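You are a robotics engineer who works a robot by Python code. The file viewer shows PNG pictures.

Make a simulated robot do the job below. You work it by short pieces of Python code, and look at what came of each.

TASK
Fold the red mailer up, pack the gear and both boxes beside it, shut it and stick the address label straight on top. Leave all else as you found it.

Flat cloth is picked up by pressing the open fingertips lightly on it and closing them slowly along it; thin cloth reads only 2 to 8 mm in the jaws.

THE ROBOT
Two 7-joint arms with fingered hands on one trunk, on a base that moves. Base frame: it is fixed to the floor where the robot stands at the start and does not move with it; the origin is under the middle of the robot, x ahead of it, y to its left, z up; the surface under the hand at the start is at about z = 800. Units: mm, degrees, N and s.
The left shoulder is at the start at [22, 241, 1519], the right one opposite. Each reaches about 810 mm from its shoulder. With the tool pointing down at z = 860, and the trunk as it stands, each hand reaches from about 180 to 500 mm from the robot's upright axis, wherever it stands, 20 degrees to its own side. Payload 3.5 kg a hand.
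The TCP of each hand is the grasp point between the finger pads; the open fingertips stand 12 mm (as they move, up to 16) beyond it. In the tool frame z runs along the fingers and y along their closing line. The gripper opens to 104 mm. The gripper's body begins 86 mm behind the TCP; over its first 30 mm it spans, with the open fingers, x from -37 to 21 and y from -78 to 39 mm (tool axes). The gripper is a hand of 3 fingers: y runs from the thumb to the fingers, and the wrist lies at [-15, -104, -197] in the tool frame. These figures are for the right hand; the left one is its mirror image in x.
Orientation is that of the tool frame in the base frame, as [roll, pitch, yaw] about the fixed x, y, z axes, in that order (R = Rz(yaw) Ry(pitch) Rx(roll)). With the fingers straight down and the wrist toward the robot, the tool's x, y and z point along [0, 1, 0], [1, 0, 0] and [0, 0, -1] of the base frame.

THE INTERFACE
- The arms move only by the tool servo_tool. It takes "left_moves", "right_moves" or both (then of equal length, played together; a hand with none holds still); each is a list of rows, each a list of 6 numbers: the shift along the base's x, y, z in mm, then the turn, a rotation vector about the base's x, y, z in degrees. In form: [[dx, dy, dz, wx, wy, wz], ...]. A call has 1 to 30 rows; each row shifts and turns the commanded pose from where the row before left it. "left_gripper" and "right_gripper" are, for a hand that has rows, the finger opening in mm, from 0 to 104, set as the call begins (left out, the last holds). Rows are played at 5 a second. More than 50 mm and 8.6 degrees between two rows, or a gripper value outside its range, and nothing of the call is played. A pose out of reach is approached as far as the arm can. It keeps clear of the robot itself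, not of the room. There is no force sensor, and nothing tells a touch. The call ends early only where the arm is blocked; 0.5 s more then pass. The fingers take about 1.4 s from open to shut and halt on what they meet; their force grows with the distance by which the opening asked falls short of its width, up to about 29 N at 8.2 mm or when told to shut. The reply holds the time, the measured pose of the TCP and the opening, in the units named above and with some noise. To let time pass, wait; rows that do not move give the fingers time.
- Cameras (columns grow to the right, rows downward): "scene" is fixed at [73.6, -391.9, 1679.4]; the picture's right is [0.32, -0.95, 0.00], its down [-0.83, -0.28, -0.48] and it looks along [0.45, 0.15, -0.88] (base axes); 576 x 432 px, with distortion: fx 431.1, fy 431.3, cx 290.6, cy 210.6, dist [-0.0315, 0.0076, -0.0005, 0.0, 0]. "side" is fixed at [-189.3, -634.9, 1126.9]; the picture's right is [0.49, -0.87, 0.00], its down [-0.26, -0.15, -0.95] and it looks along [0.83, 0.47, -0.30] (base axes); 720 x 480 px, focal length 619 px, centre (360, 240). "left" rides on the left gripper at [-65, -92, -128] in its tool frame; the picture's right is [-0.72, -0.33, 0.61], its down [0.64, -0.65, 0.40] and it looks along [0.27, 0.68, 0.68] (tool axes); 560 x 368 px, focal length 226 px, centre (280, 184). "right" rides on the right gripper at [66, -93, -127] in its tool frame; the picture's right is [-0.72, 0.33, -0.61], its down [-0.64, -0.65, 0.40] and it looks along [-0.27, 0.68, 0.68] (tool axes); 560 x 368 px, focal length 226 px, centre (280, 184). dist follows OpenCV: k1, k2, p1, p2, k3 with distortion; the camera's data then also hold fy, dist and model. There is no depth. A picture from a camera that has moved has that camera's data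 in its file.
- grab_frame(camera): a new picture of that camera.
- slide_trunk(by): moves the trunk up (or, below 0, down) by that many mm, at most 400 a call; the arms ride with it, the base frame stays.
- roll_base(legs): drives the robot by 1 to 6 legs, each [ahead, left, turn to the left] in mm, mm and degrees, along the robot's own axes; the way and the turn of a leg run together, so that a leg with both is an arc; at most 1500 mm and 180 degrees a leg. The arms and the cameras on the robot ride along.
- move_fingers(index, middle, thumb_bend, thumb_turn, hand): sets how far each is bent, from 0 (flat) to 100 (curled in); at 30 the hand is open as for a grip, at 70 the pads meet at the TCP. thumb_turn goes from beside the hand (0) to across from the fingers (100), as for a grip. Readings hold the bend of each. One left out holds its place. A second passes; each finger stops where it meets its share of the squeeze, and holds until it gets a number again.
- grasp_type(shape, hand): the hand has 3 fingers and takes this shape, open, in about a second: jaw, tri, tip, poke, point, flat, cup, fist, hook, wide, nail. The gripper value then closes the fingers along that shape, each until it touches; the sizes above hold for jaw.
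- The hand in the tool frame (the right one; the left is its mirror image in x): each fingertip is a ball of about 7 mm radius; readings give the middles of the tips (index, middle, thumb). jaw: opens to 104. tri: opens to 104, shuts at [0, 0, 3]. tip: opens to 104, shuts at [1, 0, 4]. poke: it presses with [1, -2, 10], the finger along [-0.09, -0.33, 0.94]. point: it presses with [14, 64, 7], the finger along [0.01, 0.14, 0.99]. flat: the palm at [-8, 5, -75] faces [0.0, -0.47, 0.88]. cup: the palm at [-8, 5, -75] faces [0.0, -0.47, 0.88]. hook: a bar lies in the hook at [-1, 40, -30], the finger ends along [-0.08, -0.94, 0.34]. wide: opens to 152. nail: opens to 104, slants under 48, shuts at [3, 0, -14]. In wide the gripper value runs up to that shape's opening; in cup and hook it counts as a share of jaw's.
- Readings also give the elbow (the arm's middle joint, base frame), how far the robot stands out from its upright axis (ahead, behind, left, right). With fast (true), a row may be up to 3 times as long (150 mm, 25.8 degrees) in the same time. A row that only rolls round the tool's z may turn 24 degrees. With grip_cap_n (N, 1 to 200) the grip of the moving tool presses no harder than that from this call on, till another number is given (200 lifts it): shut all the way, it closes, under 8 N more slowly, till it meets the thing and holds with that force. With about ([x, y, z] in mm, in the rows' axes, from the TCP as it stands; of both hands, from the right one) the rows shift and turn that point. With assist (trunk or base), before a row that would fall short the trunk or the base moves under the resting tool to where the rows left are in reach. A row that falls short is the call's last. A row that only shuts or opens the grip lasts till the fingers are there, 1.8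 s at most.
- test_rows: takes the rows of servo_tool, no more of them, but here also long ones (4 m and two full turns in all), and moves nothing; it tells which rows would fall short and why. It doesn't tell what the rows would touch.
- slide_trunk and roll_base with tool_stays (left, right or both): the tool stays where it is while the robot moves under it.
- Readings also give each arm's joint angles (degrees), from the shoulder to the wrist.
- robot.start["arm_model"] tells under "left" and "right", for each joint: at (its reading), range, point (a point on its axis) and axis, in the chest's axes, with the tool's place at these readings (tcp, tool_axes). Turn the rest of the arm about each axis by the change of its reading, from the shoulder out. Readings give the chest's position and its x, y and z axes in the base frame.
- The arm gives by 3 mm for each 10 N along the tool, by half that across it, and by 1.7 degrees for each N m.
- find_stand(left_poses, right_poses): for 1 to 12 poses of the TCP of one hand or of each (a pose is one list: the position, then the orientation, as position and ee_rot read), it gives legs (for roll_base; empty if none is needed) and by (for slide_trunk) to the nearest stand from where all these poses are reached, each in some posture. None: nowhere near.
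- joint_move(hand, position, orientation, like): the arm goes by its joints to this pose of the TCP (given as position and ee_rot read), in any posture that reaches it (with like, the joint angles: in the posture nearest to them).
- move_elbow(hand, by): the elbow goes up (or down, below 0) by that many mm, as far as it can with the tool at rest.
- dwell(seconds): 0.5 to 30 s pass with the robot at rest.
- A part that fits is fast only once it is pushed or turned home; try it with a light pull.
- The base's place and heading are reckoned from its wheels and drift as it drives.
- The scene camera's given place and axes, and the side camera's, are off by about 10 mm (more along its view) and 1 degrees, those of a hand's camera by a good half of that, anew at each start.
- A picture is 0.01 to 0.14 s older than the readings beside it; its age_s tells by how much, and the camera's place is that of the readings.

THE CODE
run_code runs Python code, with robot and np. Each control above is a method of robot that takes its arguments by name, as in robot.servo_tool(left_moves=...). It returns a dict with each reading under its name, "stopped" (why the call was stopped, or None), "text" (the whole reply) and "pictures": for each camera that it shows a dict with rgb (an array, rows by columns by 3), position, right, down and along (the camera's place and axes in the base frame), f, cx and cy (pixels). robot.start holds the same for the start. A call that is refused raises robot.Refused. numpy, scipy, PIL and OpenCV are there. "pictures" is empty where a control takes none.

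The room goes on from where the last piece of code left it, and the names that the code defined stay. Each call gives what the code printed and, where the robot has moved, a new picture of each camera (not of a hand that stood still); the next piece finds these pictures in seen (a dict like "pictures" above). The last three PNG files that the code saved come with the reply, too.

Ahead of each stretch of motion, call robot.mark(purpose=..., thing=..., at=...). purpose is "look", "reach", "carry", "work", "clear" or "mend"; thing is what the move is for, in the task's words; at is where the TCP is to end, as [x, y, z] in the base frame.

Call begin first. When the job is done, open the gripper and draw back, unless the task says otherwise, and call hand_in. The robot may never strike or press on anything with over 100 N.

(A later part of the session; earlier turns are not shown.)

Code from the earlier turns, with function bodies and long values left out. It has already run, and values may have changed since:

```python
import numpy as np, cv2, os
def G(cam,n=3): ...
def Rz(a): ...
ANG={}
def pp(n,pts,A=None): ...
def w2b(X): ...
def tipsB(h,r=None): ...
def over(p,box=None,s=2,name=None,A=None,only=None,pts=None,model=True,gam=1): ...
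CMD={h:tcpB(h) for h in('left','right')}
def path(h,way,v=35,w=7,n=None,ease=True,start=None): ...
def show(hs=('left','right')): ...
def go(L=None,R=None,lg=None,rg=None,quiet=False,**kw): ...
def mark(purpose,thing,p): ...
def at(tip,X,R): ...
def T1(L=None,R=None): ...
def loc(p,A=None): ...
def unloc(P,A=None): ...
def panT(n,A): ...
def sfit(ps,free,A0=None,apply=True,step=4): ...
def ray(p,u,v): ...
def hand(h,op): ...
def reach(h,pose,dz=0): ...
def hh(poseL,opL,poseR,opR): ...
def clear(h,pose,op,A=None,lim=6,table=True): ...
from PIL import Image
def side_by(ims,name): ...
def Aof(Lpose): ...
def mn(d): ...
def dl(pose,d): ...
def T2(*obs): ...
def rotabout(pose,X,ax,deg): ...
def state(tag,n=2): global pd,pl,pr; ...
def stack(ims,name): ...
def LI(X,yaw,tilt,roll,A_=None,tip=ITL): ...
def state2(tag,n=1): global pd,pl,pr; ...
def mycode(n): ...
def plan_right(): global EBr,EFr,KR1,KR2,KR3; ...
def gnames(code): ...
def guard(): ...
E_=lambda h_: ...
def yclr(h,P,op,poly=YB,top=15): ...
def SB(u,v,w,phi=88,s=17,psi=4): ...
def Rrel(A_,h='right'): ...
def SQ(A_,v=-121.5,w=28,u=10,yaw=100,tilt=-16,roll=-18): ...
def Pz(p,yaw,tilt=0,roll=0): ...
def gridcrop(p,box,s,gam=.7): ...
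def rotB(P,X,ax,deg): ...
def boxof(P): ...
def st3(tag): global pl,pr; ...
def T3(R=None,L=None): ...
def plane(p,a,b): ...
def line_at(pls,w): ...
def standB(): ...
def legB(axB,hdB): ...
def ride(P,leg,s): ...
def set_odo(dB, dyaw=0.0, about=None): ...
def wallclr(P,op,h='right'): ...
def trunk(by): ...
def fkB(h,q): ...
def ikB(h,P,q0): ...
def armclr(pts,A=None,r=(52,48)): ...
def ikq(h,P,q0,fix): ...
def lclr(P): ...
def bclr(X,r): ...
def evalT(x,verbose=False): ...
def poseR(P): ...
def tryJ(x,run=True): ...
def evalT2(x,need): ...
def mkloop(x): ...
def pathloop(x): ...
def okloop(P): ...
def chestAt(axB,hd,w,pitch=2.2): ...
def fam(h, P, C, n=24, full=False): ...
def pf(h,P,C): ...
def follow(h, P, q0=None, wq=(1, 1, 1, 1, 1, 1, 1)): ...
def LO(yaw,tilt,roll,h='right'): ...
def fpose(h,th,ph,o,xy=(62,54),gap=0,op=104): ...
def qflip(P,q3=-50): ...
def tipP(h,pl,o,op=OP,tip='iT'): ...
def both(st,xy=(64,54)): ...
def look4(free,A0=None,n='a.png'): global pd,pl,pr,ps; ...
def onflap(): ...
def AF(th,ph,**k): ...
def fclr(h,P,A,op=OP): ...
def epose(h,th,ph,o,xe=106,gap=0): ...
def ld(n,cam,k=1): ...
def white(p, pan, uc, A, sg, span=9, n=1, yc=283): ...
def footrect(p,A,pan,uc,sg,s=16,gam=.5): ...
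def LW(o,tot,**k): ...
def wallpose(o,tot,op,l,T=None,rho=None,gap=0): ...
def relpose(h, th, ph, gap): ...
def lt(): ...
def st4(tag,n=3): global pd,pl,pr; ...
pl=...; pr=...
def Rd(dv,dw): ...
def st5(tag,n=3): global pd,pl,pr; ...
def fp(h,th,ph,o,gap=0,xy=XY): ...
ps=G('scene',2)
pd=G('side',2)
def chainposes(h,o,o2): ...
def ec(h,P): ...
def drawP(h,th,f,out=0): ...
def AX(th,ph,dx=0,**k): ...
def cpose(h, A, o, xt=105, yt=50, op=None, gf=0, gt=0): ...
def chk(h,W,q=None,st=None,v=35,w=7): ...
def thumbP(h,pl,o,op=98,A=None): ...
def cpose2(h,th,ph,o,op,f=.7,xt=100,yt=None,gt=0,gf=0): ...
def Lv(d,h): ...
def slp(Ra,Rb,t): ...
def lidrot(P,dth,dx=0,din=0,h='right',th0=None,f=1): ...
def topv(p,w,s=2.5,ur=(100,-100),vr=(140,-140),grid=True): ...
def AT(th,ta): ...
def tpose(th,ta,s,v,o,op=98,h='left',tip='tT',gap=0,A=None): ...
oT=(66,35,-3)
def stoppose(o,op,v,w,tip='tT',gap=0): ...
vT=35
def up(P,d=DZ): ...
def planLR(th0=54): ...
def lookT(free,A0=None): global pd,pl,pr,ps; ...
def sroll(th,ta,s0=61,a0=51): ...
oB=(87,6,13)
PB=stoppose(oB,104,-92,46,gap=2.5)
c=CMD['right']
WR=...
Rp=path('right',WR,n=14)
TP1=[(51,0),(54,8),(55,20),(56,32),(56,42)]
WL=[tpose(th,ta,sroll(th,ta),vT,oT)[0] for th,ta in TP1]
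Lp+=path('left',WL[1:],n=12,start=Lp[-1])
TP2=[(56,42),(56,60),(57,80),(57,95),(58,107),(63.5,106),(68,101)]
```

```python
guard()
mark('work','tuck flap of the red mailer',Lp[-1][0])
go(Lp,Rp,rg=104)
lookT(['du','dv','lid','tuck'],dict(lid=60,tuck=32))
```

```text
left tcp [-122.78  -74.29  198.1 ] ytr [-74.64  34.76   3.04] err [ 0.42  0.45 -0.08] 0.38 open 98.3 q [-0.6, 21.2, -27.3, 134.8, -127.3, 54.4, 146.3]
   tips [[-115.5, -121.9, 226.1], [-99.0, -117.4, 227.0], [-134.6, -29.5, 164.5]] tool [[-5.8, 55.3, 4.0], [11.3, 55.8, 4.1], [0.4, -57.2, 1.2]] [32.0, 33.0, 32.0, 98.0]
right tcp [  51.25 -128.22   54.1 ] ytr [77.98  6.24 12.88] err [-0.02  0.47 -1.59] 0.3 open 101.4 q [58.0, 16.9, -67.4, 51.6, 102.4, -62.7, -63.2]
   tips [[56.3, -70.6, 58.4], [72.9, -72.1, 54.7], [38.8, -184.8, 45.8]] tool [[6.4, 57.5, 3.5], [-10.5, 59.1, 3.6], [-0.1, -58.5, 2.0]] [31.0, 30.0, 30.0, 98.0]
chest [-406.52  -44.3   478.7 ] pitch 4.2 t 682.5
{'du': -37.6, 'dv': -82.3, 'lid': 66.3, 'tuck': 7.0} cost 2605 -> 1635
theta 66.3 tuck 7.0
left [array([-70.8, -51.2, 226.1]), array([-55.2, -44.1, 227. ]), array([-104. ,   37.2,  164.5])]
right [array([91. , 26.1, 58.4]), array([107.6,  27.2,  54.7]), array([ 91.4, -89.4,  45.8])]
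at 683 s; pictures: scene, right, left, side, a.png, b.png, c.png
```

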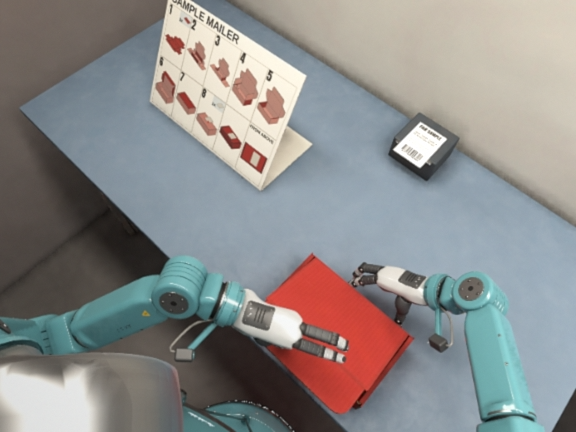

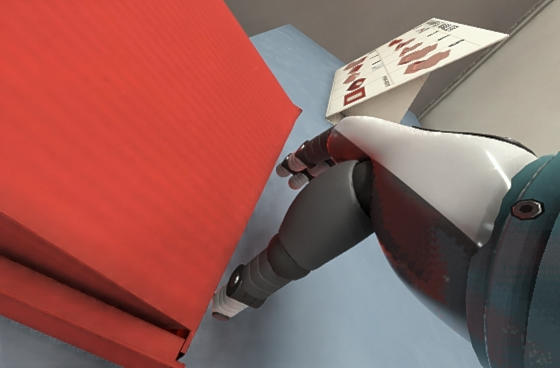

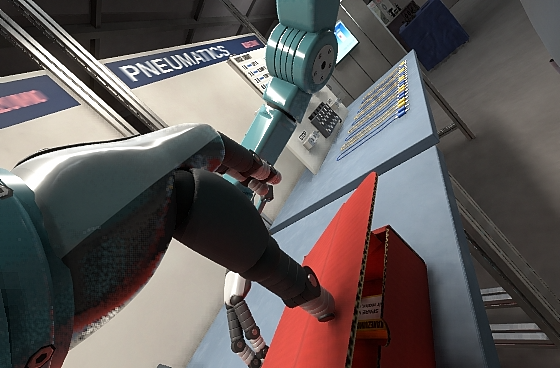

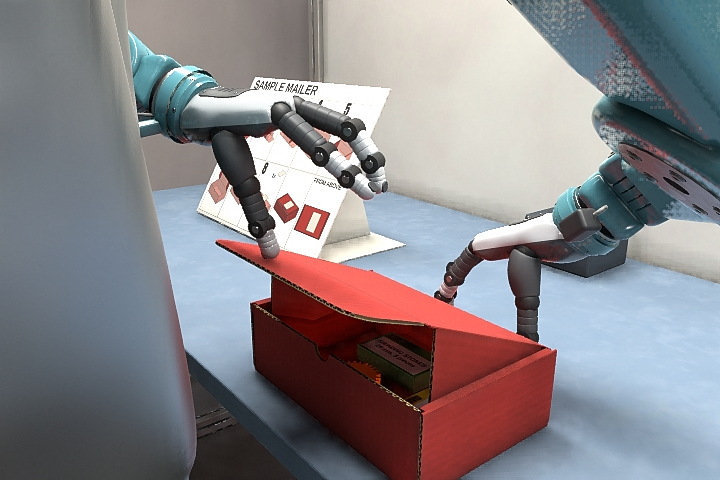

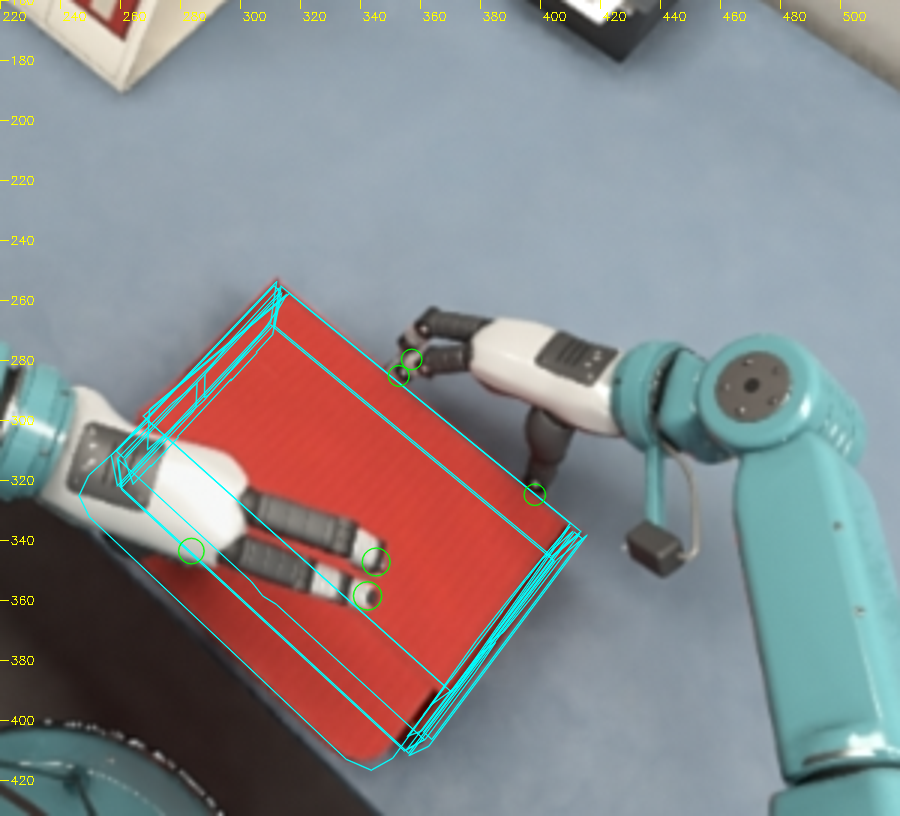

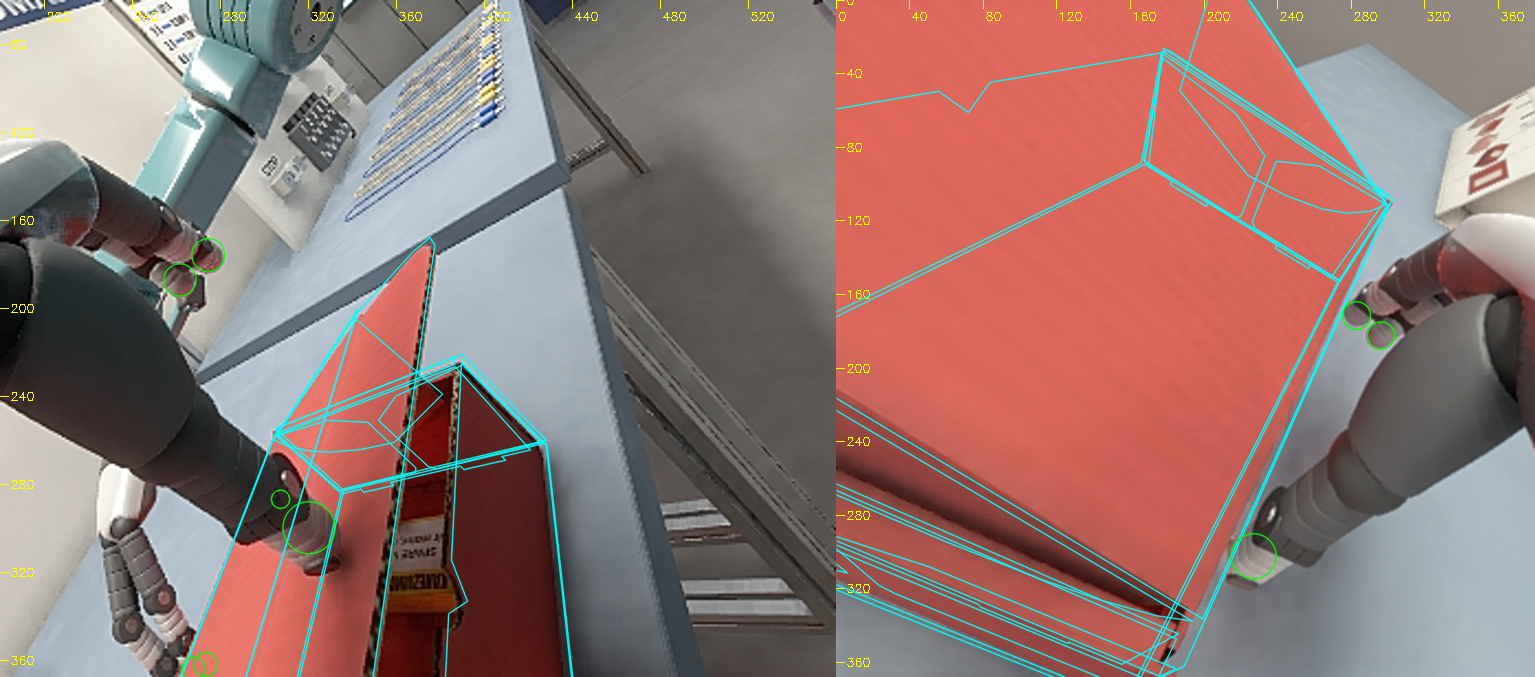

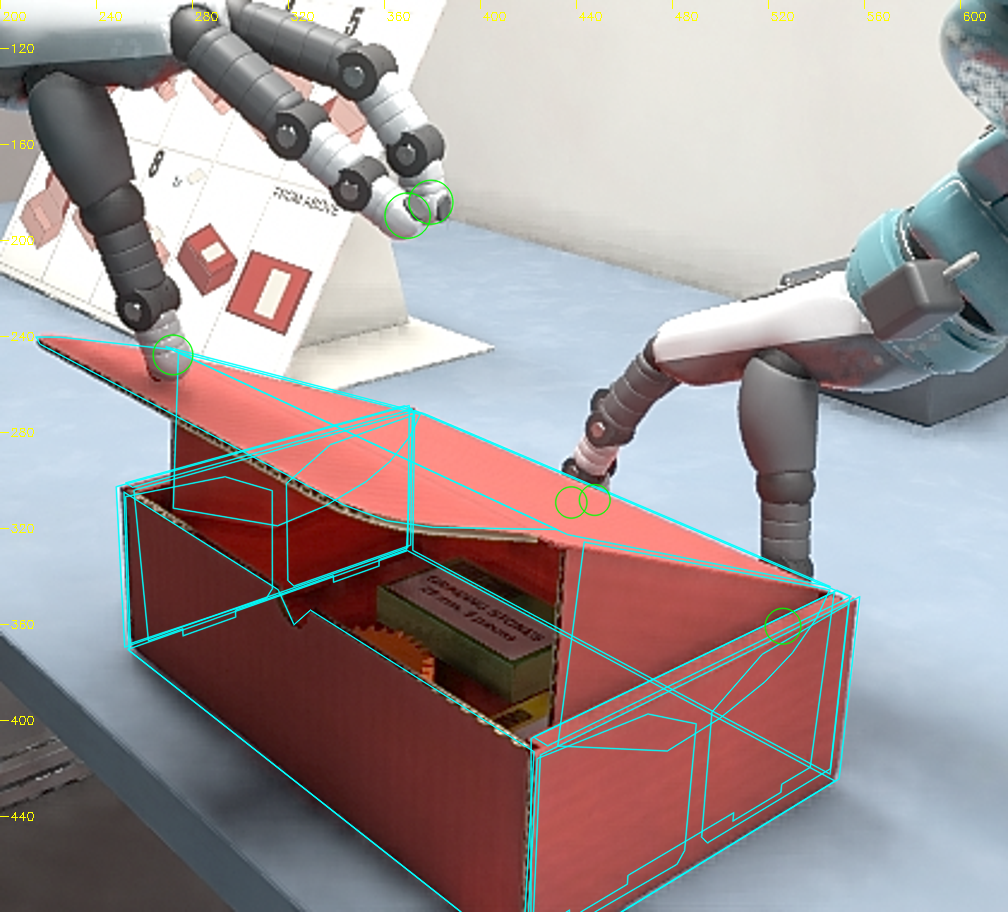

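```python
guard()
Rt,tt_=panT('tuck',ANG); print('s now',((tipsB('left')[2]-tt_)@Rt).round(1)-[309.5,0,0])
E=loc([-80.2,0,76.5])
def tauf(th):
    from scipy.optimize import brentq
    def f(ta):
        Rt,t=panT('tuck',AT(th,ta)); return ((E-t)@Rt)[2]-2.0
    ta=brentq(f,-20,130); Rt,t=panT('tuck',AT(th,ta)); return round(ta,1),round(((E-t)@Rt)[0]-309.5)
print([(th,tauf(th)) for th in(89,88,87,86,84,82,80,77,75,72,70,67,65)])
oT2=(76,35,-3)
TP3=[(72,9,51,oT),(80,11,58,(72,35,-3)),(87,14,63,oT2),(87.5,30,61,oT2),(86,52,59,oT2),(83,67,57,oT2)]
WL=[]
for th,ta,s,o in TP3:
    P,A=tpose(th,ta,s,vT,o); WL.append(P); print(th,ta,unloc(P[0]+P[1]@hand('left',98)['tT'][0,:3]).round(),clear('left',P,98,A,lim=12),hh(P,98,CMD['right'],104),(P[0]+P[1]@np.array([-68,-98,-132.])).round())
Lp=path('left',WL,v=14); print(len(Lp),chk('left',WL)[-1],T1(Lp,None))
```

```text
s now [ 48.3  37.2 -12.1]
[(89, (12.6, 6)), (88, (34.6, 8)), (87, (49.1, 10)), (86, (58.6, 12)), (84, (69.9, 17)), (82, (76.5, 22)), (80, (80.9, 28)), (77, (85.6, 36)), (75, (88.1, 41)), (72, (91.2, 49)), (70, (92.9, 54)), (67, (95.4, 63)), (65, (96.9, 68))]
72 9 [-116.   35.  140.] {'tT-tuck': 0.4, 't-tuck': 5.1} ('mT/cam', 126.8) [-247.   55.  224.]
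80 11 [-130.   35.  111.] {'tT-tuck': 0.4, 't-tuck': 5.4} ('mT/cam', 142.5) [-252.   68.  194.]
87 14 [-138.   35.   81.] {'tT-tuck': 0.4, 't-tuck': 5.6} ('m/cam', 156.8) [-253.   75.  164.]
87.5 30 [-133.   35.   62.] {'tT-tuck': 0.4, 't-tuck': 5.4} ('m/cam', 156.1) [-247.   74.  146.]
86 52 [-120.   35.   49.] {'tT-tuck': 0.4, 't-tuck': 4.6} ('m/cam', 150.2) [-235.   72.  132.]
83 67 [-109.   35.   50.] {'tT-tuck': 0.4, 't-tuck': 3.8, 'mT-lid': 11.3, 'mT-tuck': 11.5} ('m/cam', 141.5) [-225.   71.  133.]
13 ([0, 25, -33, 112, -102, 45, 112], 'e', 0.0, 'dq', 2, 'q6', 45) every row is in reach
at 683 s; pictures: scene, side
```

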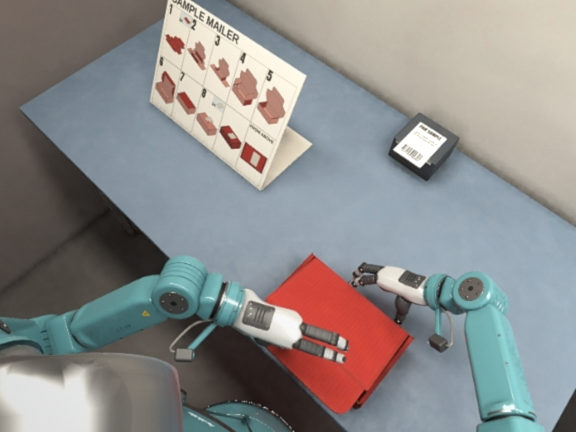

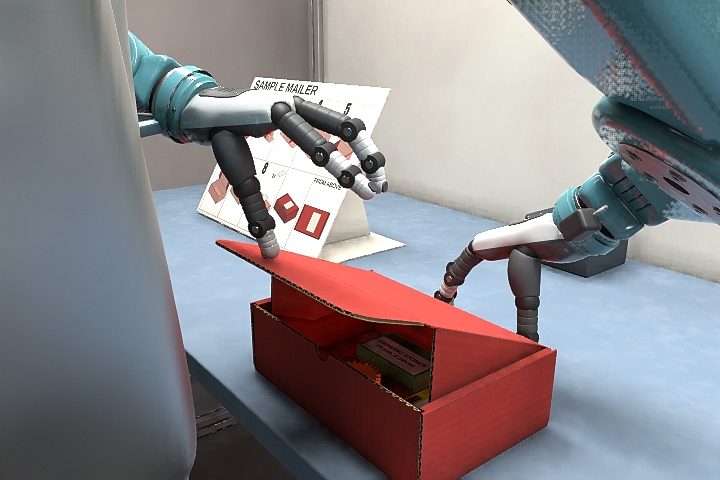

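```python
guard()
a=over(pd,(245,205,295,275),s=10,model=False,gam=.8); b=over(pl,(280,255,350,335),s=8.75,model=False,gam=.7); c=over(pr,(195,255,265,335),s=8.75,model=False,gam=.7)
side_by([Image.fromarray(x) for x in(a,b,c)],'a.png')
```

```text
at 683 s; pictures: a.png
```

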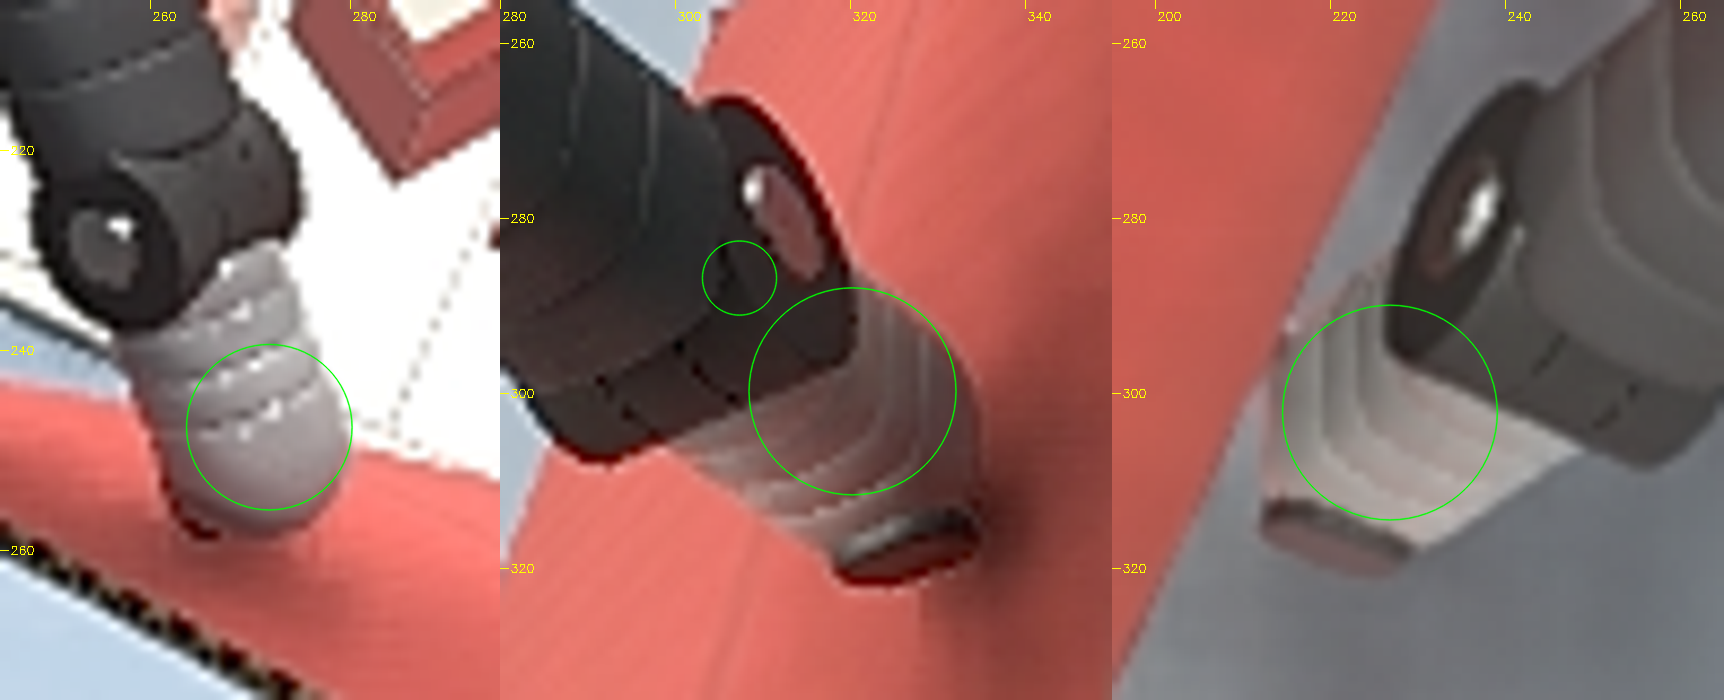

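```python
guard()
img=pd['rgb'].astype(int); ax=np.array([-431,-44.]); hd=-4.3
C=w2b(pd['position'])
for y,x in[(130,139),(200,155),(250,164),(300,175),(350,185),(400,191),(450,196)]:
    d=w2b(pd['position']+ray(pd,x,y))-C; dh=d[:2]/np.linalg.norm(d[:2]); n=np.array([dh[1],-dh[0]])
    t=(ax-C[:2])@dh; print(y,'w',round(C[2]+t*d[2]/np.linalg.norm(d[:2])),'dir',round(np.degrees(np.arctan2(n[1],n[0]))-hd),'support',round((C[:2]-ax)@n))
for o in[(76,35,-3),(66,35,-3),(58,33,2),(50,30,5),(45,28,8)]:
  for th,ta,s in[(87,14,63),(83,67,57),(75,86,52),(60,105,47)]:
    P,A=tpose(th,ta,s,vT,o); cam=P[0]+P[1]@np.array([-68,-98,-132.]); wr=P[0]+P[1]@np.array([15,-104,-197.])
    n=np.array([np.cos(np.radians(hd+25)),np.sin(np.radians(hd+25))]); Rt,_=panT('tuck',A)
    print(o,th,ta,'cam',cam.round(),round((cam[:2]-ax)@n-22),'wr',wr.round(),round((wr[:2]-ax)@n-48),'n_tool',(P[1].T@Rt[:,2]).round(2),{k:v for k,v in clear('left',P,98,A,lim=10).items() if k!='tT-tuck'})
```

```text
130 w 286 dir -24 support 158
200 w 249 dir -25 support 162
250 w 222 dir -25 support 164
300 w 192 dir -26 support 168
350 w 162 dir -26 support 170
400 w 129 dir -26 support 171
450 w 95 dir -26 support 172
(76, 35, -3) 87 14 cam [-253.   75.  164.] 187 wr [-177.  127.  218.] 249 n_tool [ 0.14 -0.53  0.84] {'t-tuck': 5.6}
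(76, 35, -3) 83 67 cam [-225.   71.  133.] 212 wr [-149.  122.  187.] 274 n_tool [ 0.81 -0.12  0.57] {'t-tuck': 3.8}
(76, 35, -3) 75 86 cam [-210.   68.  153.] 225 wr [-135.  120.  207.] 287 n_tool [0.9  0.   0.45] {'t-tuck': 2.9, 'tT-F': 7.4, 't-F': 8.2}
(76, 35, -3) 60 105 cam [-190.   65.  194.] 242 wr [-115.  117.  247.] 305 n_tool [0.92 0.04 0.39] {'t-tuck': 2.6}
(66, 35, -3) 87 14 cam [-269.   59.  164.] 166 wr [-204.  123.  218.] 223 n_tool [ 0.13 -0.5   0.86] {'t-tuck': 5.7}
(66, 35, -3) 83 67 cam [-241.   54.  133.] 191 wr [-176.  118.  187.] 248 n_tool [0.76 0.   0.65] {'t-tuck': 4.2}
(66, 35, -3) 75 86 cam [-226.   52.  153.] 204 wr [-161.  116.  207.] 261 n_tool [0.84 0.13 0.53] {'t-tuck': 3.3, 'tT-F': 7.4, 't-F': 8.7}
(66, 35, -3) 60 105 cam [-206.   49.  194.] 221 wr [-141.  113.  247.] 278 n_tool [0.86 0.17 0.48] {'t-tuck': 3.0}
(58, 33, 2) 87 14 cam [-269.   49.  173.] 162 wr [-206.  118.  222.] 220 n_tool [ 0.19 -0.45  0.87] {'t-tuck': 5.8}
(58, 33, 2) 83 67 cam [-241.   45.  142.] 187 wr [-178.  114.  191.] 244 n_tool [0.76 0.11 0.64] {'t-tuck': 4.1, 'iT-lid': 8.5, 'mT-lid': 9.8}
(58, 33, 2) 75 86 cam [-226.   42.  162.] 200 wr [-163.  111.  211.] 257 n_tool [0.82 0.24 0.52] {'t-tuck': 3.2, 'tT-F': 7.4, 't-F': 8.4}
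(58, 33, 2) 60 105 cam [-207.   39.  203.] 217 wr [-144.  108.  251.] 275 n_tool [0.84 0.29 0.47] {'t-tuck': 2.8}
(50, 30, 5) 87 14 cam [-271.   35.  181.] 156 wr [-213.  110.  228.] 211 n_tool [ 0.23 -0.38  0.9 ] {'t-tuck': 5.9}
(50, 30, 5) 83 67 cam [-243.   31.  151.] 180 wr [-185.  105.  197.] 235 n_tool [0.72 0.23 0.65] {'t-tuck': 4.0, 'iT-lid': 5.4, 'mT-lid': 5.7}
(50, 30, 5) 75 86 cam [-228.   28.  170.] 193 wr [-170.  103.  217.] 248 n_tool [0.77 0.36 0.52] {'t-tuck': 3.1, 'tT-F': 7.4, 't-F': 8.3, 'iT-lid': 9.6}
(50, 30, 5) 60 105 cam [-208.   25.  211.] 211 wr [-150.  100.  258.] 266 n_tool [0.78 0.41 0.47] {'t-tuck': 2.7}
(45, 28, 8) 87 14 cam [-268.   28.  187.] 156 wr [-212.  106.  231.] 210 n_tool [ 0.26 -0.34  0.9 ] {'t-tuck': 5.9}
(45, 28, 8) 83 67 cam [-240.   24.  157.] 180 wr [-184.  102.  200.] 234 n_tool [0.71 0.31 0.64] {'mT-lid': 2.6, 'iT-lid': 3.2, 't-tuck': 3.9, 'm-lid': 9.5}
(45, 28, 8) 75 86 cam [-226.   22.  176.] 193 wr [-170.  100.  220.] 247 n_tool [0.75 0.44 0.5 ] {'t-tuck': 2.9, 'tT-F': 7.4, 't-F': 8.1, 'iT-lid': 8.6, 'mT-lid': 9.9}
(45, 28, 8) 60 105 cam [-206.   18.  217.] 211 wr [-150.   97.  261.] 265 n_tool [0.75 0.48 0.45] {'t-tuck': 2.5}
at 683 s; pictures: none, as the robot has not moved
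```

```python
guard()
TP3=[(72,9,52,37,(70,35,-2),3.5),(80,11,58,40,(76,35,0),3.5),(87,14,62,43,(78,35,2),3.5),(87.5,30,60,44,(74,35,2),3),(86,53,58,45,(64,33,4),2.5),(83,70,56,45,(54,32,6),1.5)]
WL=[tpose(th,ta,s,v,o,gap=g)[0] for th,ta,s,v,o,g in TP3]
Lp=path('left',WL,v=14,w=6)
n=np.array([np.cos(np.radians(hd+25)),np.sin(np.radians(hd+25))])
print(len(Lp),[round(((P[0]+P[1]@np.array([-68,-98,-132.]))[:2]-ax)@n-22) for P in Lp],chk('left',WL)[-1])
t=T1(Lp,None); print(t)
if 'every row' in t:
    mark('work','tuck flap of the red mailer',Lp[-1][0])
    go(Lp,None)
    lookT(['du','lid','tuck'],dict(lid=83,tuck=70))
```

```text
14 [195, 196, 197, 198, 201, 203, 205, 207, 204, 201, 199, 197, 196, 195] ([-9, 18, -25, 116, -120, 43, 131], 'e', 0.0, 'dq', 5, 'q6', 43)
every row is in reach
left tcp [-116.85  -64.24   79.9 ] ytr [-62.3   31.64  -6.46] err [-1.18 -1.33 -2.05] 0.64 open 102.1 q [-7.8, 19.6, -26.8, 116.2, -120.1, 41.5, 133.2]
   tips [[-99.7, -110.4, 106.1], [-83.9, -103.8, 104.6], [-142.6, -19.9, 47.4]] tool [[-5.8, 55.3, 4.0], [11.3, 55.8, 4.1], [-2.1, -60.7, 1.0]] [32.0, 33.0, 30.0, 97.0]
chest [-406.96  -44.2   478.7 ] pitch 4.1 t 685.8
{'du': -32.3, 'lid': 90.6, 'tuck': 39.4} cost 7503 -> 2057
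theta 90.6 tuck 39.4
left [array([-62.2, -38.1, 106.1]), array([-47.7, -29.2, 104.6]), array([-118.7,   44.7,   47.4])]
right [array([88.3, 25.6, 58.2]), array([102.9,  26.2,  55.1]), array([ 86.1, -90.3,  46.2])]
at 686 s; pictures: scene, left, side, a.png, b.png, c.png
```

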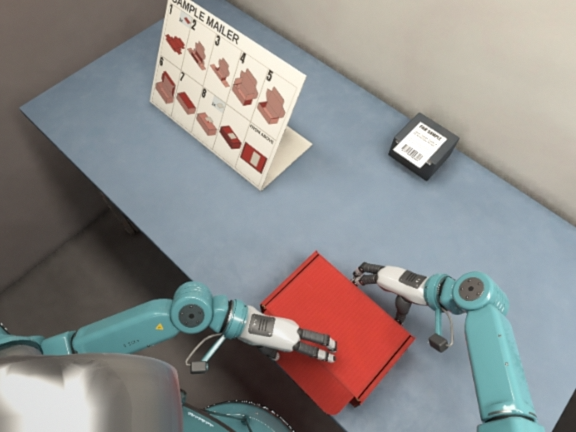

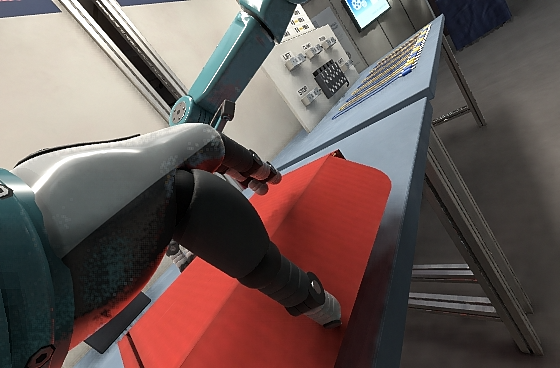

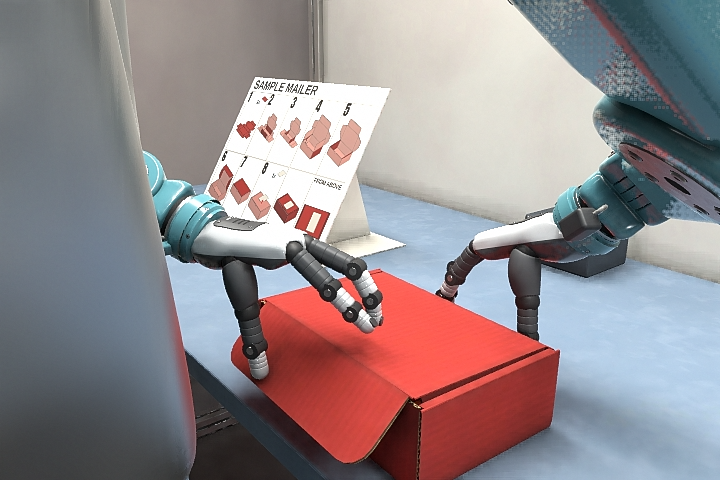

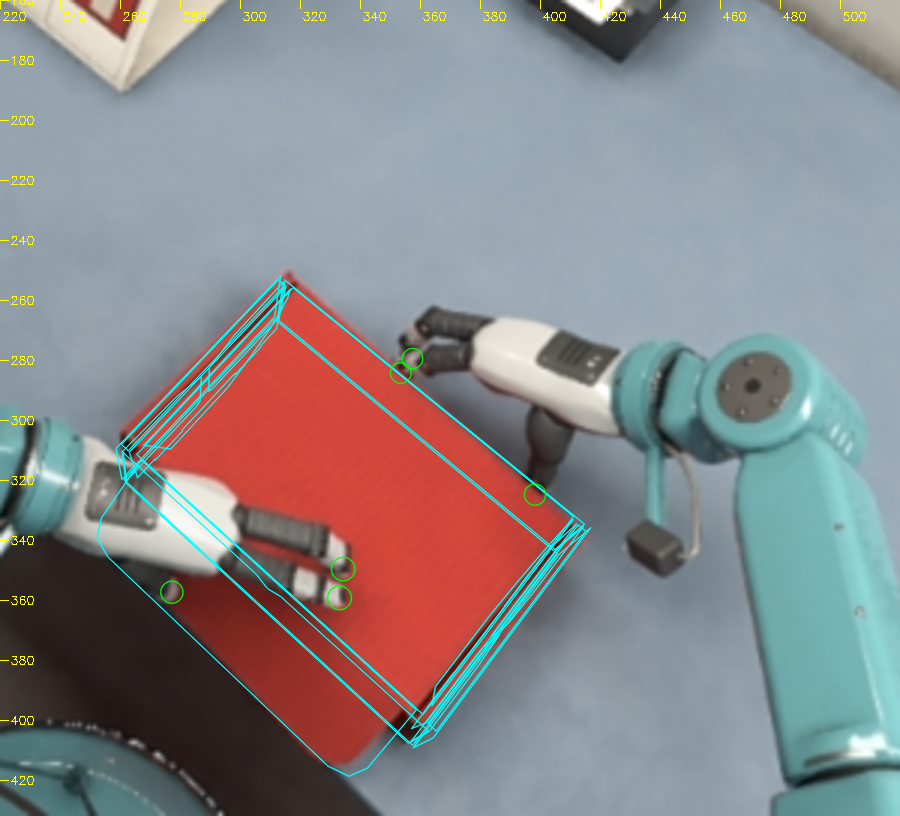

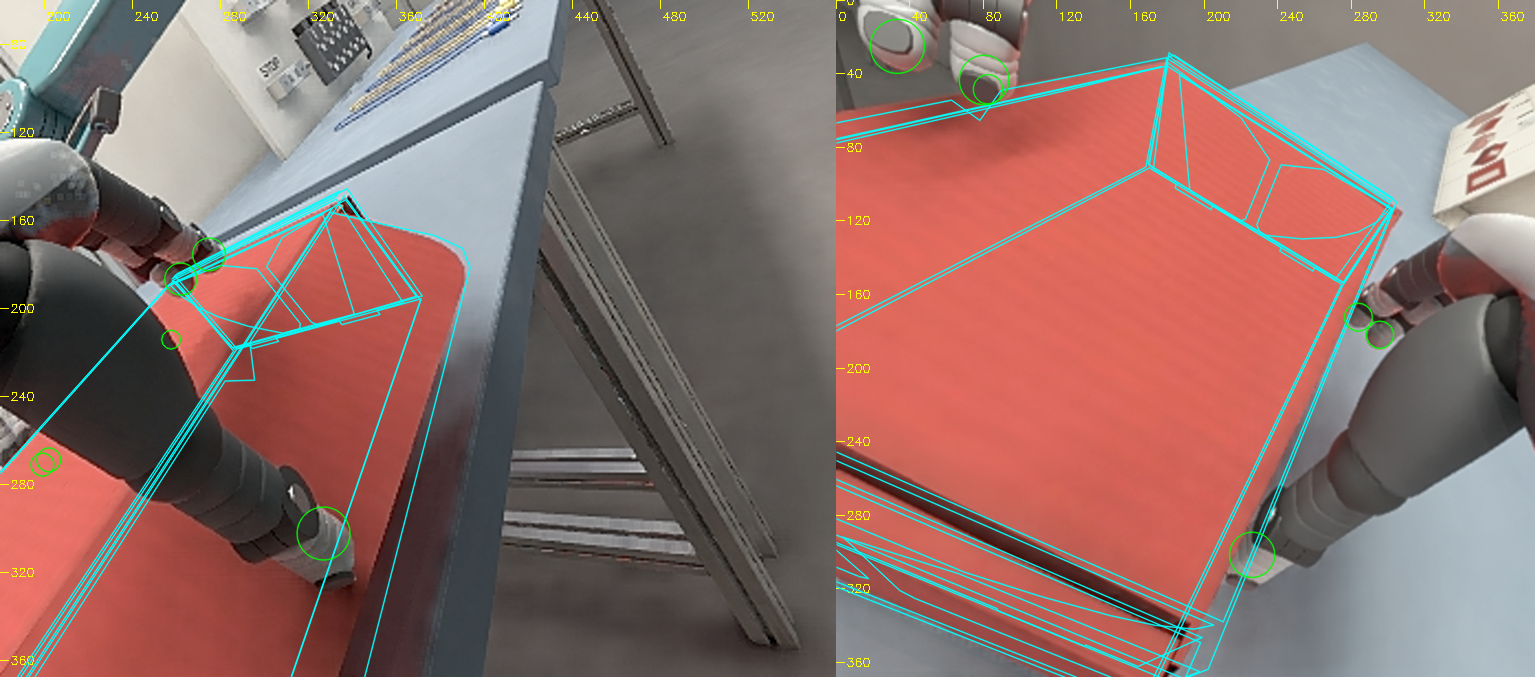

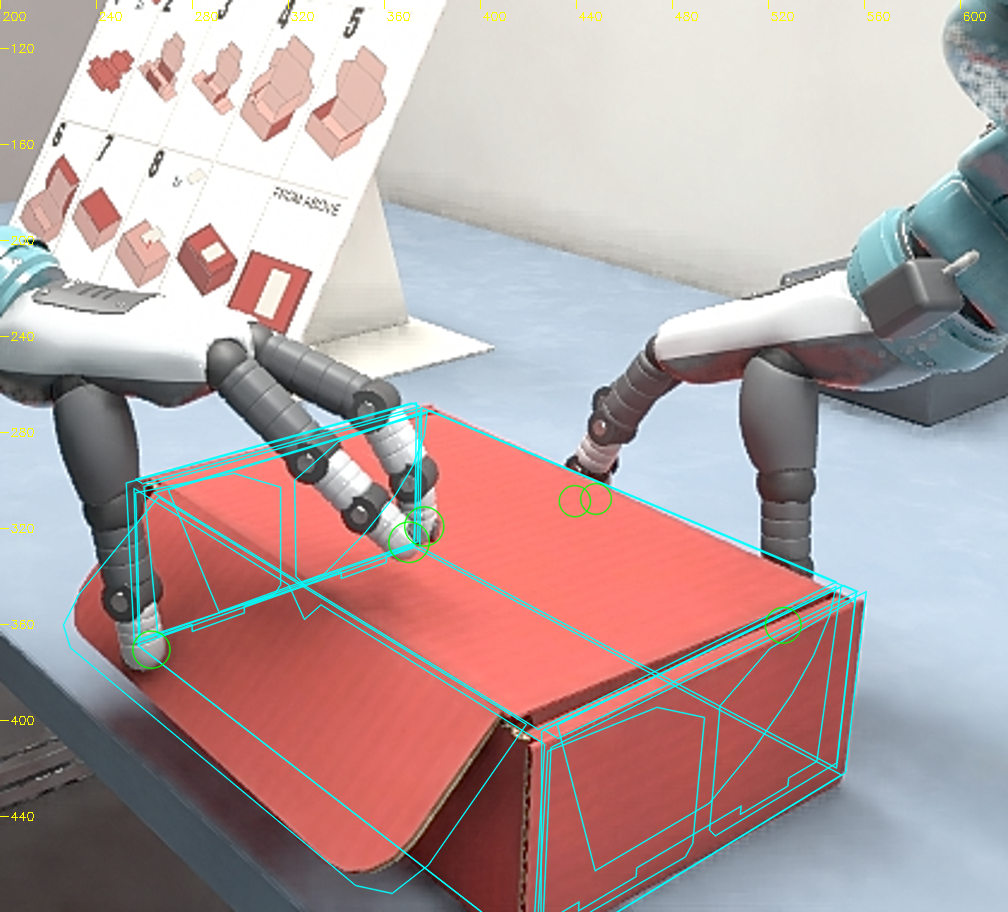

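```python
guard()
ANG.update(du=-34.5,lid=88,tuck=48)
sfit([ps,pd,pl],['du','dv','yaw','lid','tuck','B'])
a=over(pd,(320,360,470,480),s=6,model=False,gam=.8); b=over(pl,(290,130,410,230),s=7.2,model=False,gam=.7)
side_by([Image.fromarray(x) for x in(a,b)],'a.png')
over(pd,(200,240,620,480),s=3,name='c.png',gam=.7)
show(['left','right'])
```

```text
{'du': -30.5, 'dv': -82.5, 'yaw': -11.1, 'lid': 89.7, 'tuck': 39.8, 'B': 90.7} cost 2271 -> 1150
left tcp [-116.85  -64.24   79.9 ] ytr [-62.3   31.64  -6.46] err [-1.18 -1.33 -2.05] 0.64 open 102.1 q [-7.8, 19.6, -26.8, 116.2, -120.1, 41.5, 133.2]
   tips [[-99.7, -110.4, 106.1], [-83.9, -103.8, 104.6], [-142.6, -19.9, 47.4]] tool [[-5.8, 55.3, 4.0], [11.3, 55.8, 4.1], [-2.1, -60.7, 1.0]] [32.0, 33.0, 30.0, 97.0]
right tcp [  51.59 -128.35   54.5 ] ytr [77.65  6.24 13.08] err [ 0.32  0.35 -1.19] 0.5 open 101.4 q [58.0, 16.9, -67.3, 51.7, 102.4, -62.5, -63.0]
   tips [[59.0, -70.7, 58.2], [73.5, -72.3, 55.1], [38.9, -184.9, 46.2]] tool [[4.4, 57.9, 3.7], [-10.5, 59.1, 3.6], [-0.1, -58.5, 2.0]] [31.0, 30.0, 30.0, 98.0]
chest [-406.96  -44.2   478.7 ] pitch 4.1 t 685.8
at 686 s; pictures: a.png, c.png
```

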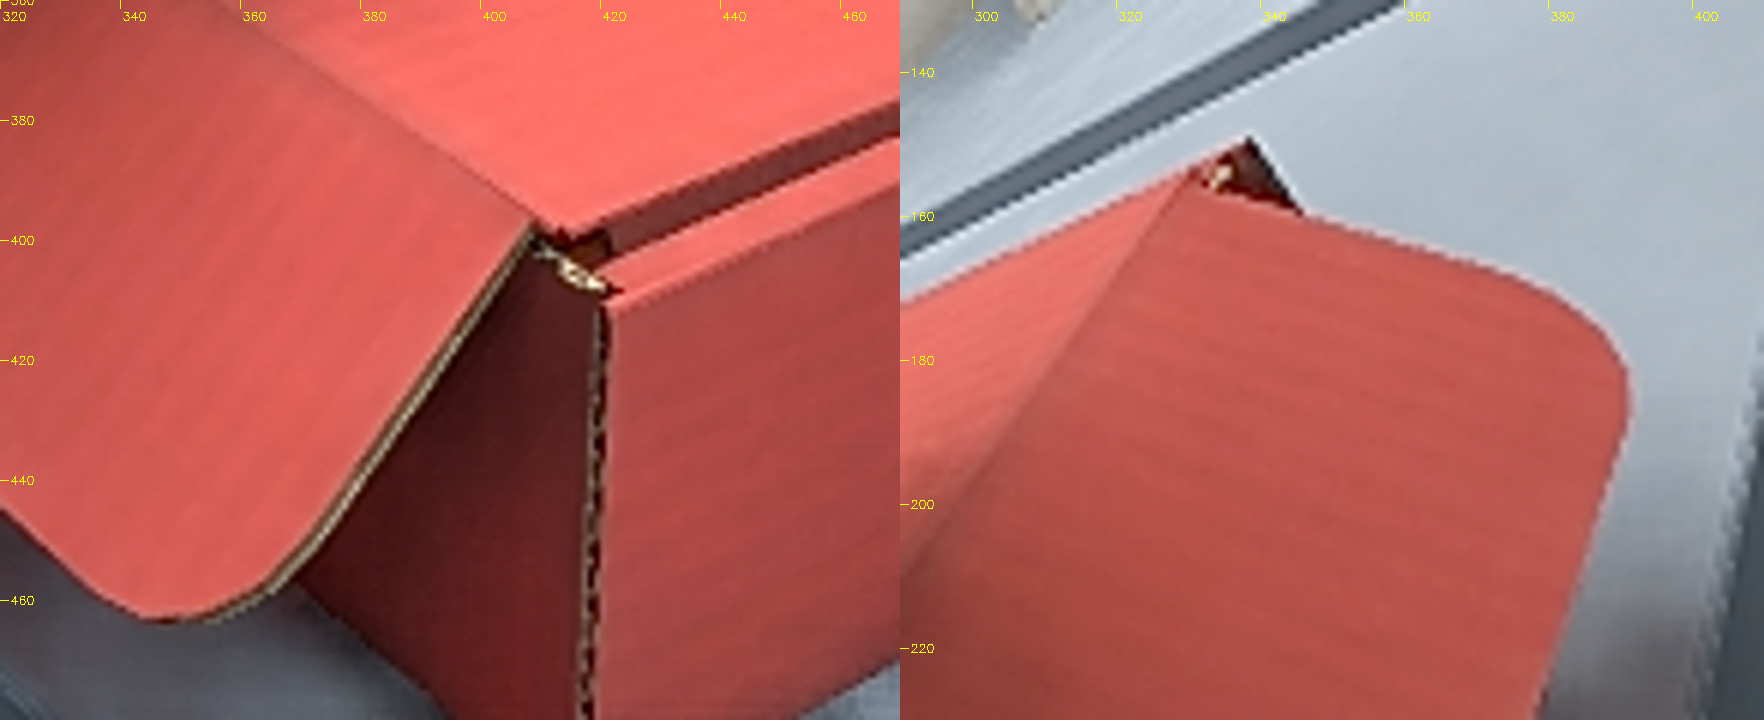

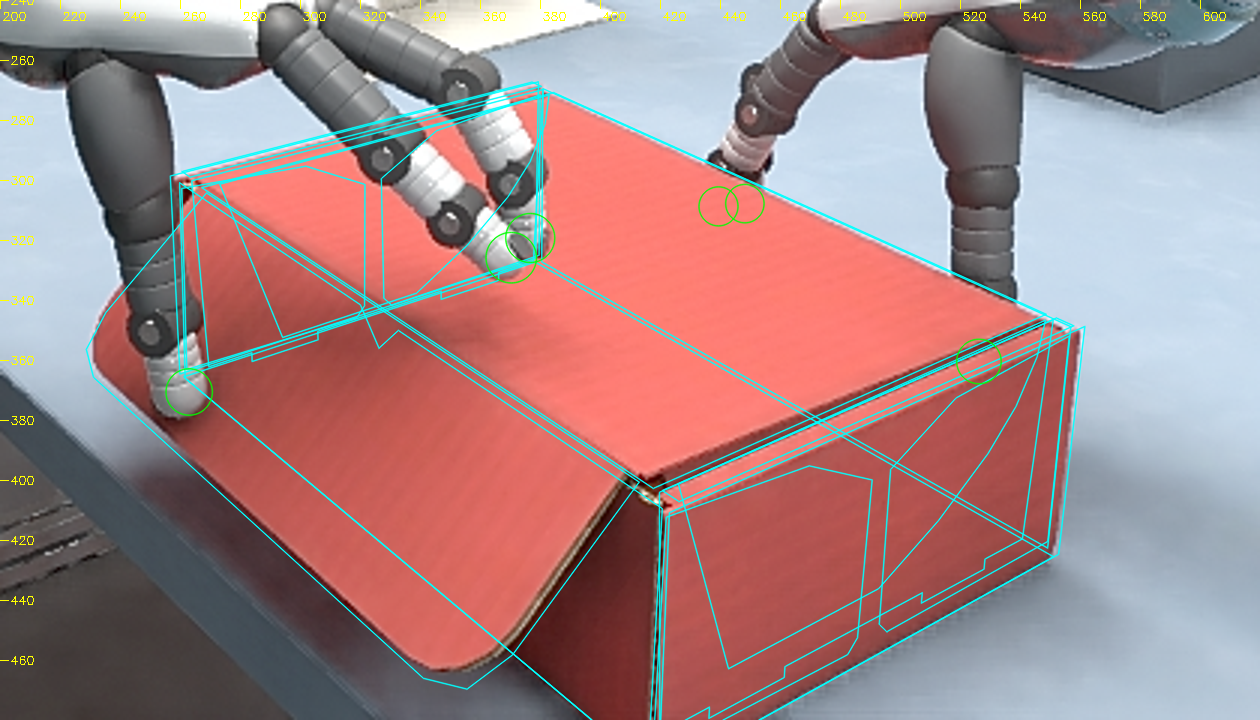

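```python
guard()
ANG.update(du=-31.5,dv=-82.5,yaw=-10.6,B=90.,lid=88.5,tuck=43)
def edgepose(th,ta,v,o,dz=13,gap=0,op=98):
    A=AT(th,ta); R=LO(*o,'left'); S=hand('left',op); Rt,tt=panT('tuck',A)
    E=Rt@np.array([379,v,.6])+tt; tip=S['tT'][0,:3]; sh=R@(S['t'][-3,:3]-tip); sh/=np.linalg.norm(sh)
    nn=np.cross(Rt[:,1],sh); nn/=np.linalg.norm(nn)
    if nn@(Rz(ANG['yaw'])@[1,0,0])<0: nn=-nn
    return (E-nn*(9.3+gap)-sh*dz-R@tip,R),A,round(float(np.degrees(np.arcsin(-nn[2]))))
n=np.array([np.cos(np.radians(hd+25)),np.sin(np.radians(hd+25))])
for o in[(95,22,14),(90,28,14),(100,25,12)]:
    print(o); W=[]
    for th,ta in[(70,24),(52,24),(52,45),(52,70),(52,90),(52,106)]:
        P,A,b=edgepose(th,ta,35,o); W.append(P)
        cam=P[0]+P[1]@np.array([-68,-98,-132.])
        print('  ',th,ta,b,unloc(P[0]+P[1]@hand('left',98)['tT'][0,:3]).round(),round((cam[:2]-ax)@n-22),clear('left',P,98,A,lim=12),hh(P,98,CMD['right'],104))
    for x in chk('left',W)[::2]: print('     ',x)
```

```text
(95, 22, 14)
   70 24 13 [-146.   32.  114.] 258 {'t-tuck': -0.0, 'tT-tuck': 7.7} ('m/cam', 168.7)
   52 24 13 [-121.   32.  178.] 279 {'t-tuck': -0.0, 'tT-tuck': 7.7} ('m/cam', 155.2)
   52 45 13 [-123.   32.  153.] 278 {'t-tuck': -0.0, 'tT-tuck': 7.7} ('m/cam', 151.8)
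   52 70 13 [-113.   32.  124.] 286 {'t-tuck': -0.0, 'tT-tuck': 7.7} ('m/cam', 138.9)
   52 90 13 [-97.  32. 106.] 300 {'t-tuck': -0.0, 'tT-tuck': 7.7} ('m/cam', 124.2)
   52 106 13 [-80.  32.  97.] 314 {'t-tuck': -0.0, 't-lid': 3.6, 'palm-tuck': 7.3, 'palm-lid': 7.4, 'tT-tuck': 7.7} ('m/cam', 110.6)
      ([21, 20, -40, 110, -98, 81, 133], 'e', 0.0, 'dq', 6, 'q6', 47)
      ([27, 18, -39, 110, -95, 84, 138], 'e', 0.0, 'dq', 4, 'q6', 84)
      ([28, 16, -40, 98, -95, 83, 127], 'e', 0.0, 'dq', 6, 'q6', 83)
(90, 28, 14)
   70 24 12 [-146.   30.  114.] 255 {'t-tuck': -0.0, 'tT-tuck': 7.3} ('m/cam', 165.2)
   52 24 12 [-121.   30.  178.] 277 {'t-tuck': -0.0, 'tT-tuck': 7.3} ('mT/cam', 151.2)
   52 45 12 [-122.   30.  153.] 275 {'t-tuck': -0.0, 'tT-tuck': 7.3} ('m/cam', 147.4)
   52 70 12 [-112.   30.  125.] 284 {'t-tuck': -0.0, 'tT-tuck': 7.3} ('m/cam', 135.9)
   52 90 12 [-96.  30. 107.] 298 {'t-tuck': -0.0, 'tT-tuck': 7.3} ('m/cam', 121.7)
   52 106 12 [-80.  30.  97.] 312 {'t-tuck': -0.0, 't-lid': 4.1, 'palm-tuck': 4.8, 'palm-lid': 5.0, 'tT-tuck': 7.3, 'wrist-lid': 7.8, 'mT-tuck': 8.0, 'wrist-tuck': 8.2, 'm-tuck': 8.6, 'm-lid': 10.2} ('m/cam', 108.4)
      ([17, 22, -37, 111, -94, 76, 130], 'e', 0.0, 'dq', 5, 'q6', 46)
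      ([23, 21, -36, 112, -92, 79, 135], 'e', 0.0, 'dq', 4, 'q6', 79)
      ([24, 18, -37, 99, -92, 78, 125], 'e', 0.0, 'dq', 6, 'q6', 78)
(100, 25, 12)
   70 24 13 [-146.   31.  114.] 266 {'t-tuck': -0.0, 'tT-tuck': 7.6} ('palm/cam', 176.6)
   52 24 13 [-121.   31.  178.] 287 {'t-tuck': -0.0, 'tT-tuck': 7.6} ('m/cam', 165.8)
   52 45 13 [-123.   31.  153.] 286 {'t-tuck': -0.0, 'tT-tuck': 7.6} ('m/cam', 162.1)
   52 70 13 [-113.   31.  124.] 294 {'t-tuck': -0.0, 'tT-tuck': 7.6} ('m/cam', 148.8)
   52 90 13 [-97.  31. 106.] 308 {'t-tuck': -0.0, 'tT-tuck': 7.6} ('m/cam', 133.6)
   52 106 13 [-80.  31.  97.] 322 {'t-tuck': -0.0, 't-lid': 3.8, 'palm-tuck': 5.9, 'palm-lid': 6.0, 'tT-tuck': 7.6} ('m/cam', 119.5)
      ([22, 21, -41, 109, -93, 82, 127], 'e', 0.0, 'dq', 5, 'q6', 46)
      ([28, 19, -39, 109, -91, 85, 132], 'e', 0.0, 'dq', 4, 'q6', 85)
      ([29, 17, -40, 97, -91, 84, 121], 'e', 0.0, 'dq', 6, 'q6', 84)
at 686 s; pictures: none, as the robot has not moved
```

```python
guard()
oE2=(96,22,14); tt=hand('left',98)['tT'][0,:3]; c=CMD['left']; RE=LO(*oE2,'left')
W=[at(tt,loc([-138,38,70]),slp(c[1],RE,.25)),at(tt,loc([-152,32,100]),slp(c[1],RE,.7)),at(tt,loc([-152,25,128]),RE)]
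Lp=path('left',W,w=6.5)
print(len(Lp),[round(((P[0]+P[1]@np.array([-68,-98,-132.]))[:2]-ax)@n-22) for P in Lp],chk('left',W)[-1],[clear('left',W[-1],98,AT(th,23),lim=15) for th in(80,70,60,50,44)])
t=T1(Lp,None); print(t)
if 'every row' in t:
    mark('mend','tuck flap of the red mailer',Lp[-1][0])
    go(Lp,None)
    lookT(None,dict(lid=60,tuck=23))
```

```text
10 [195, 196, 199, 205, 213, 221, 230, 238, 245, 251] ([22, 19, -41, 113, -98, 82, 135], 'e', 0.0, 'dq', 4, 'q6', 74) [{}, {'t-tuck': 9.5, 'tT-tuck': 9.6}, {'t-tuck': 8.8}, {'t-tuck': 13.9}, {'palm-tuck': 1.5, 'wrist-tuck': 1.7}]
every row is in reach
left tcp [-190.3   -79.58  150.2 ] ytr [-106.43   21.7   -14.01] err [ 0.26  0.33 -1.43] 0.34 open 95.8 q [23.0, 20.0, -42.0, 112.7, -97.7, 81.3, 135.7]
   tips [[-211.4, -127.9, 168.3], [-196.1, -134.5, 164.6], [-176.2, -30.1, 128.3]] tool [[-5.8, 55.3, 4.0], [11.3, 55.8, 4.1], [-0.1, -55.9, 1.4]] [32.0, 33.0, 34.0, 98.0]
chest [-407.16  -44.66  476.1 ] pitch 4.2 t 688.2
theta 60.0 tuck 23
left [array([-168.5,  -77.7,  168.3]), array([-152.2,  -81.4,  164.6]), array([-151.8,   24.9,  128.3])]
right [array([83.7, 28.1, 59.6]), array([100.2,  29. ,  54.7]), array([ 87.9, -88.1,  45.6])]
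at 688 s; pictures: scene, left, side, a.png, b.png, c.png
```

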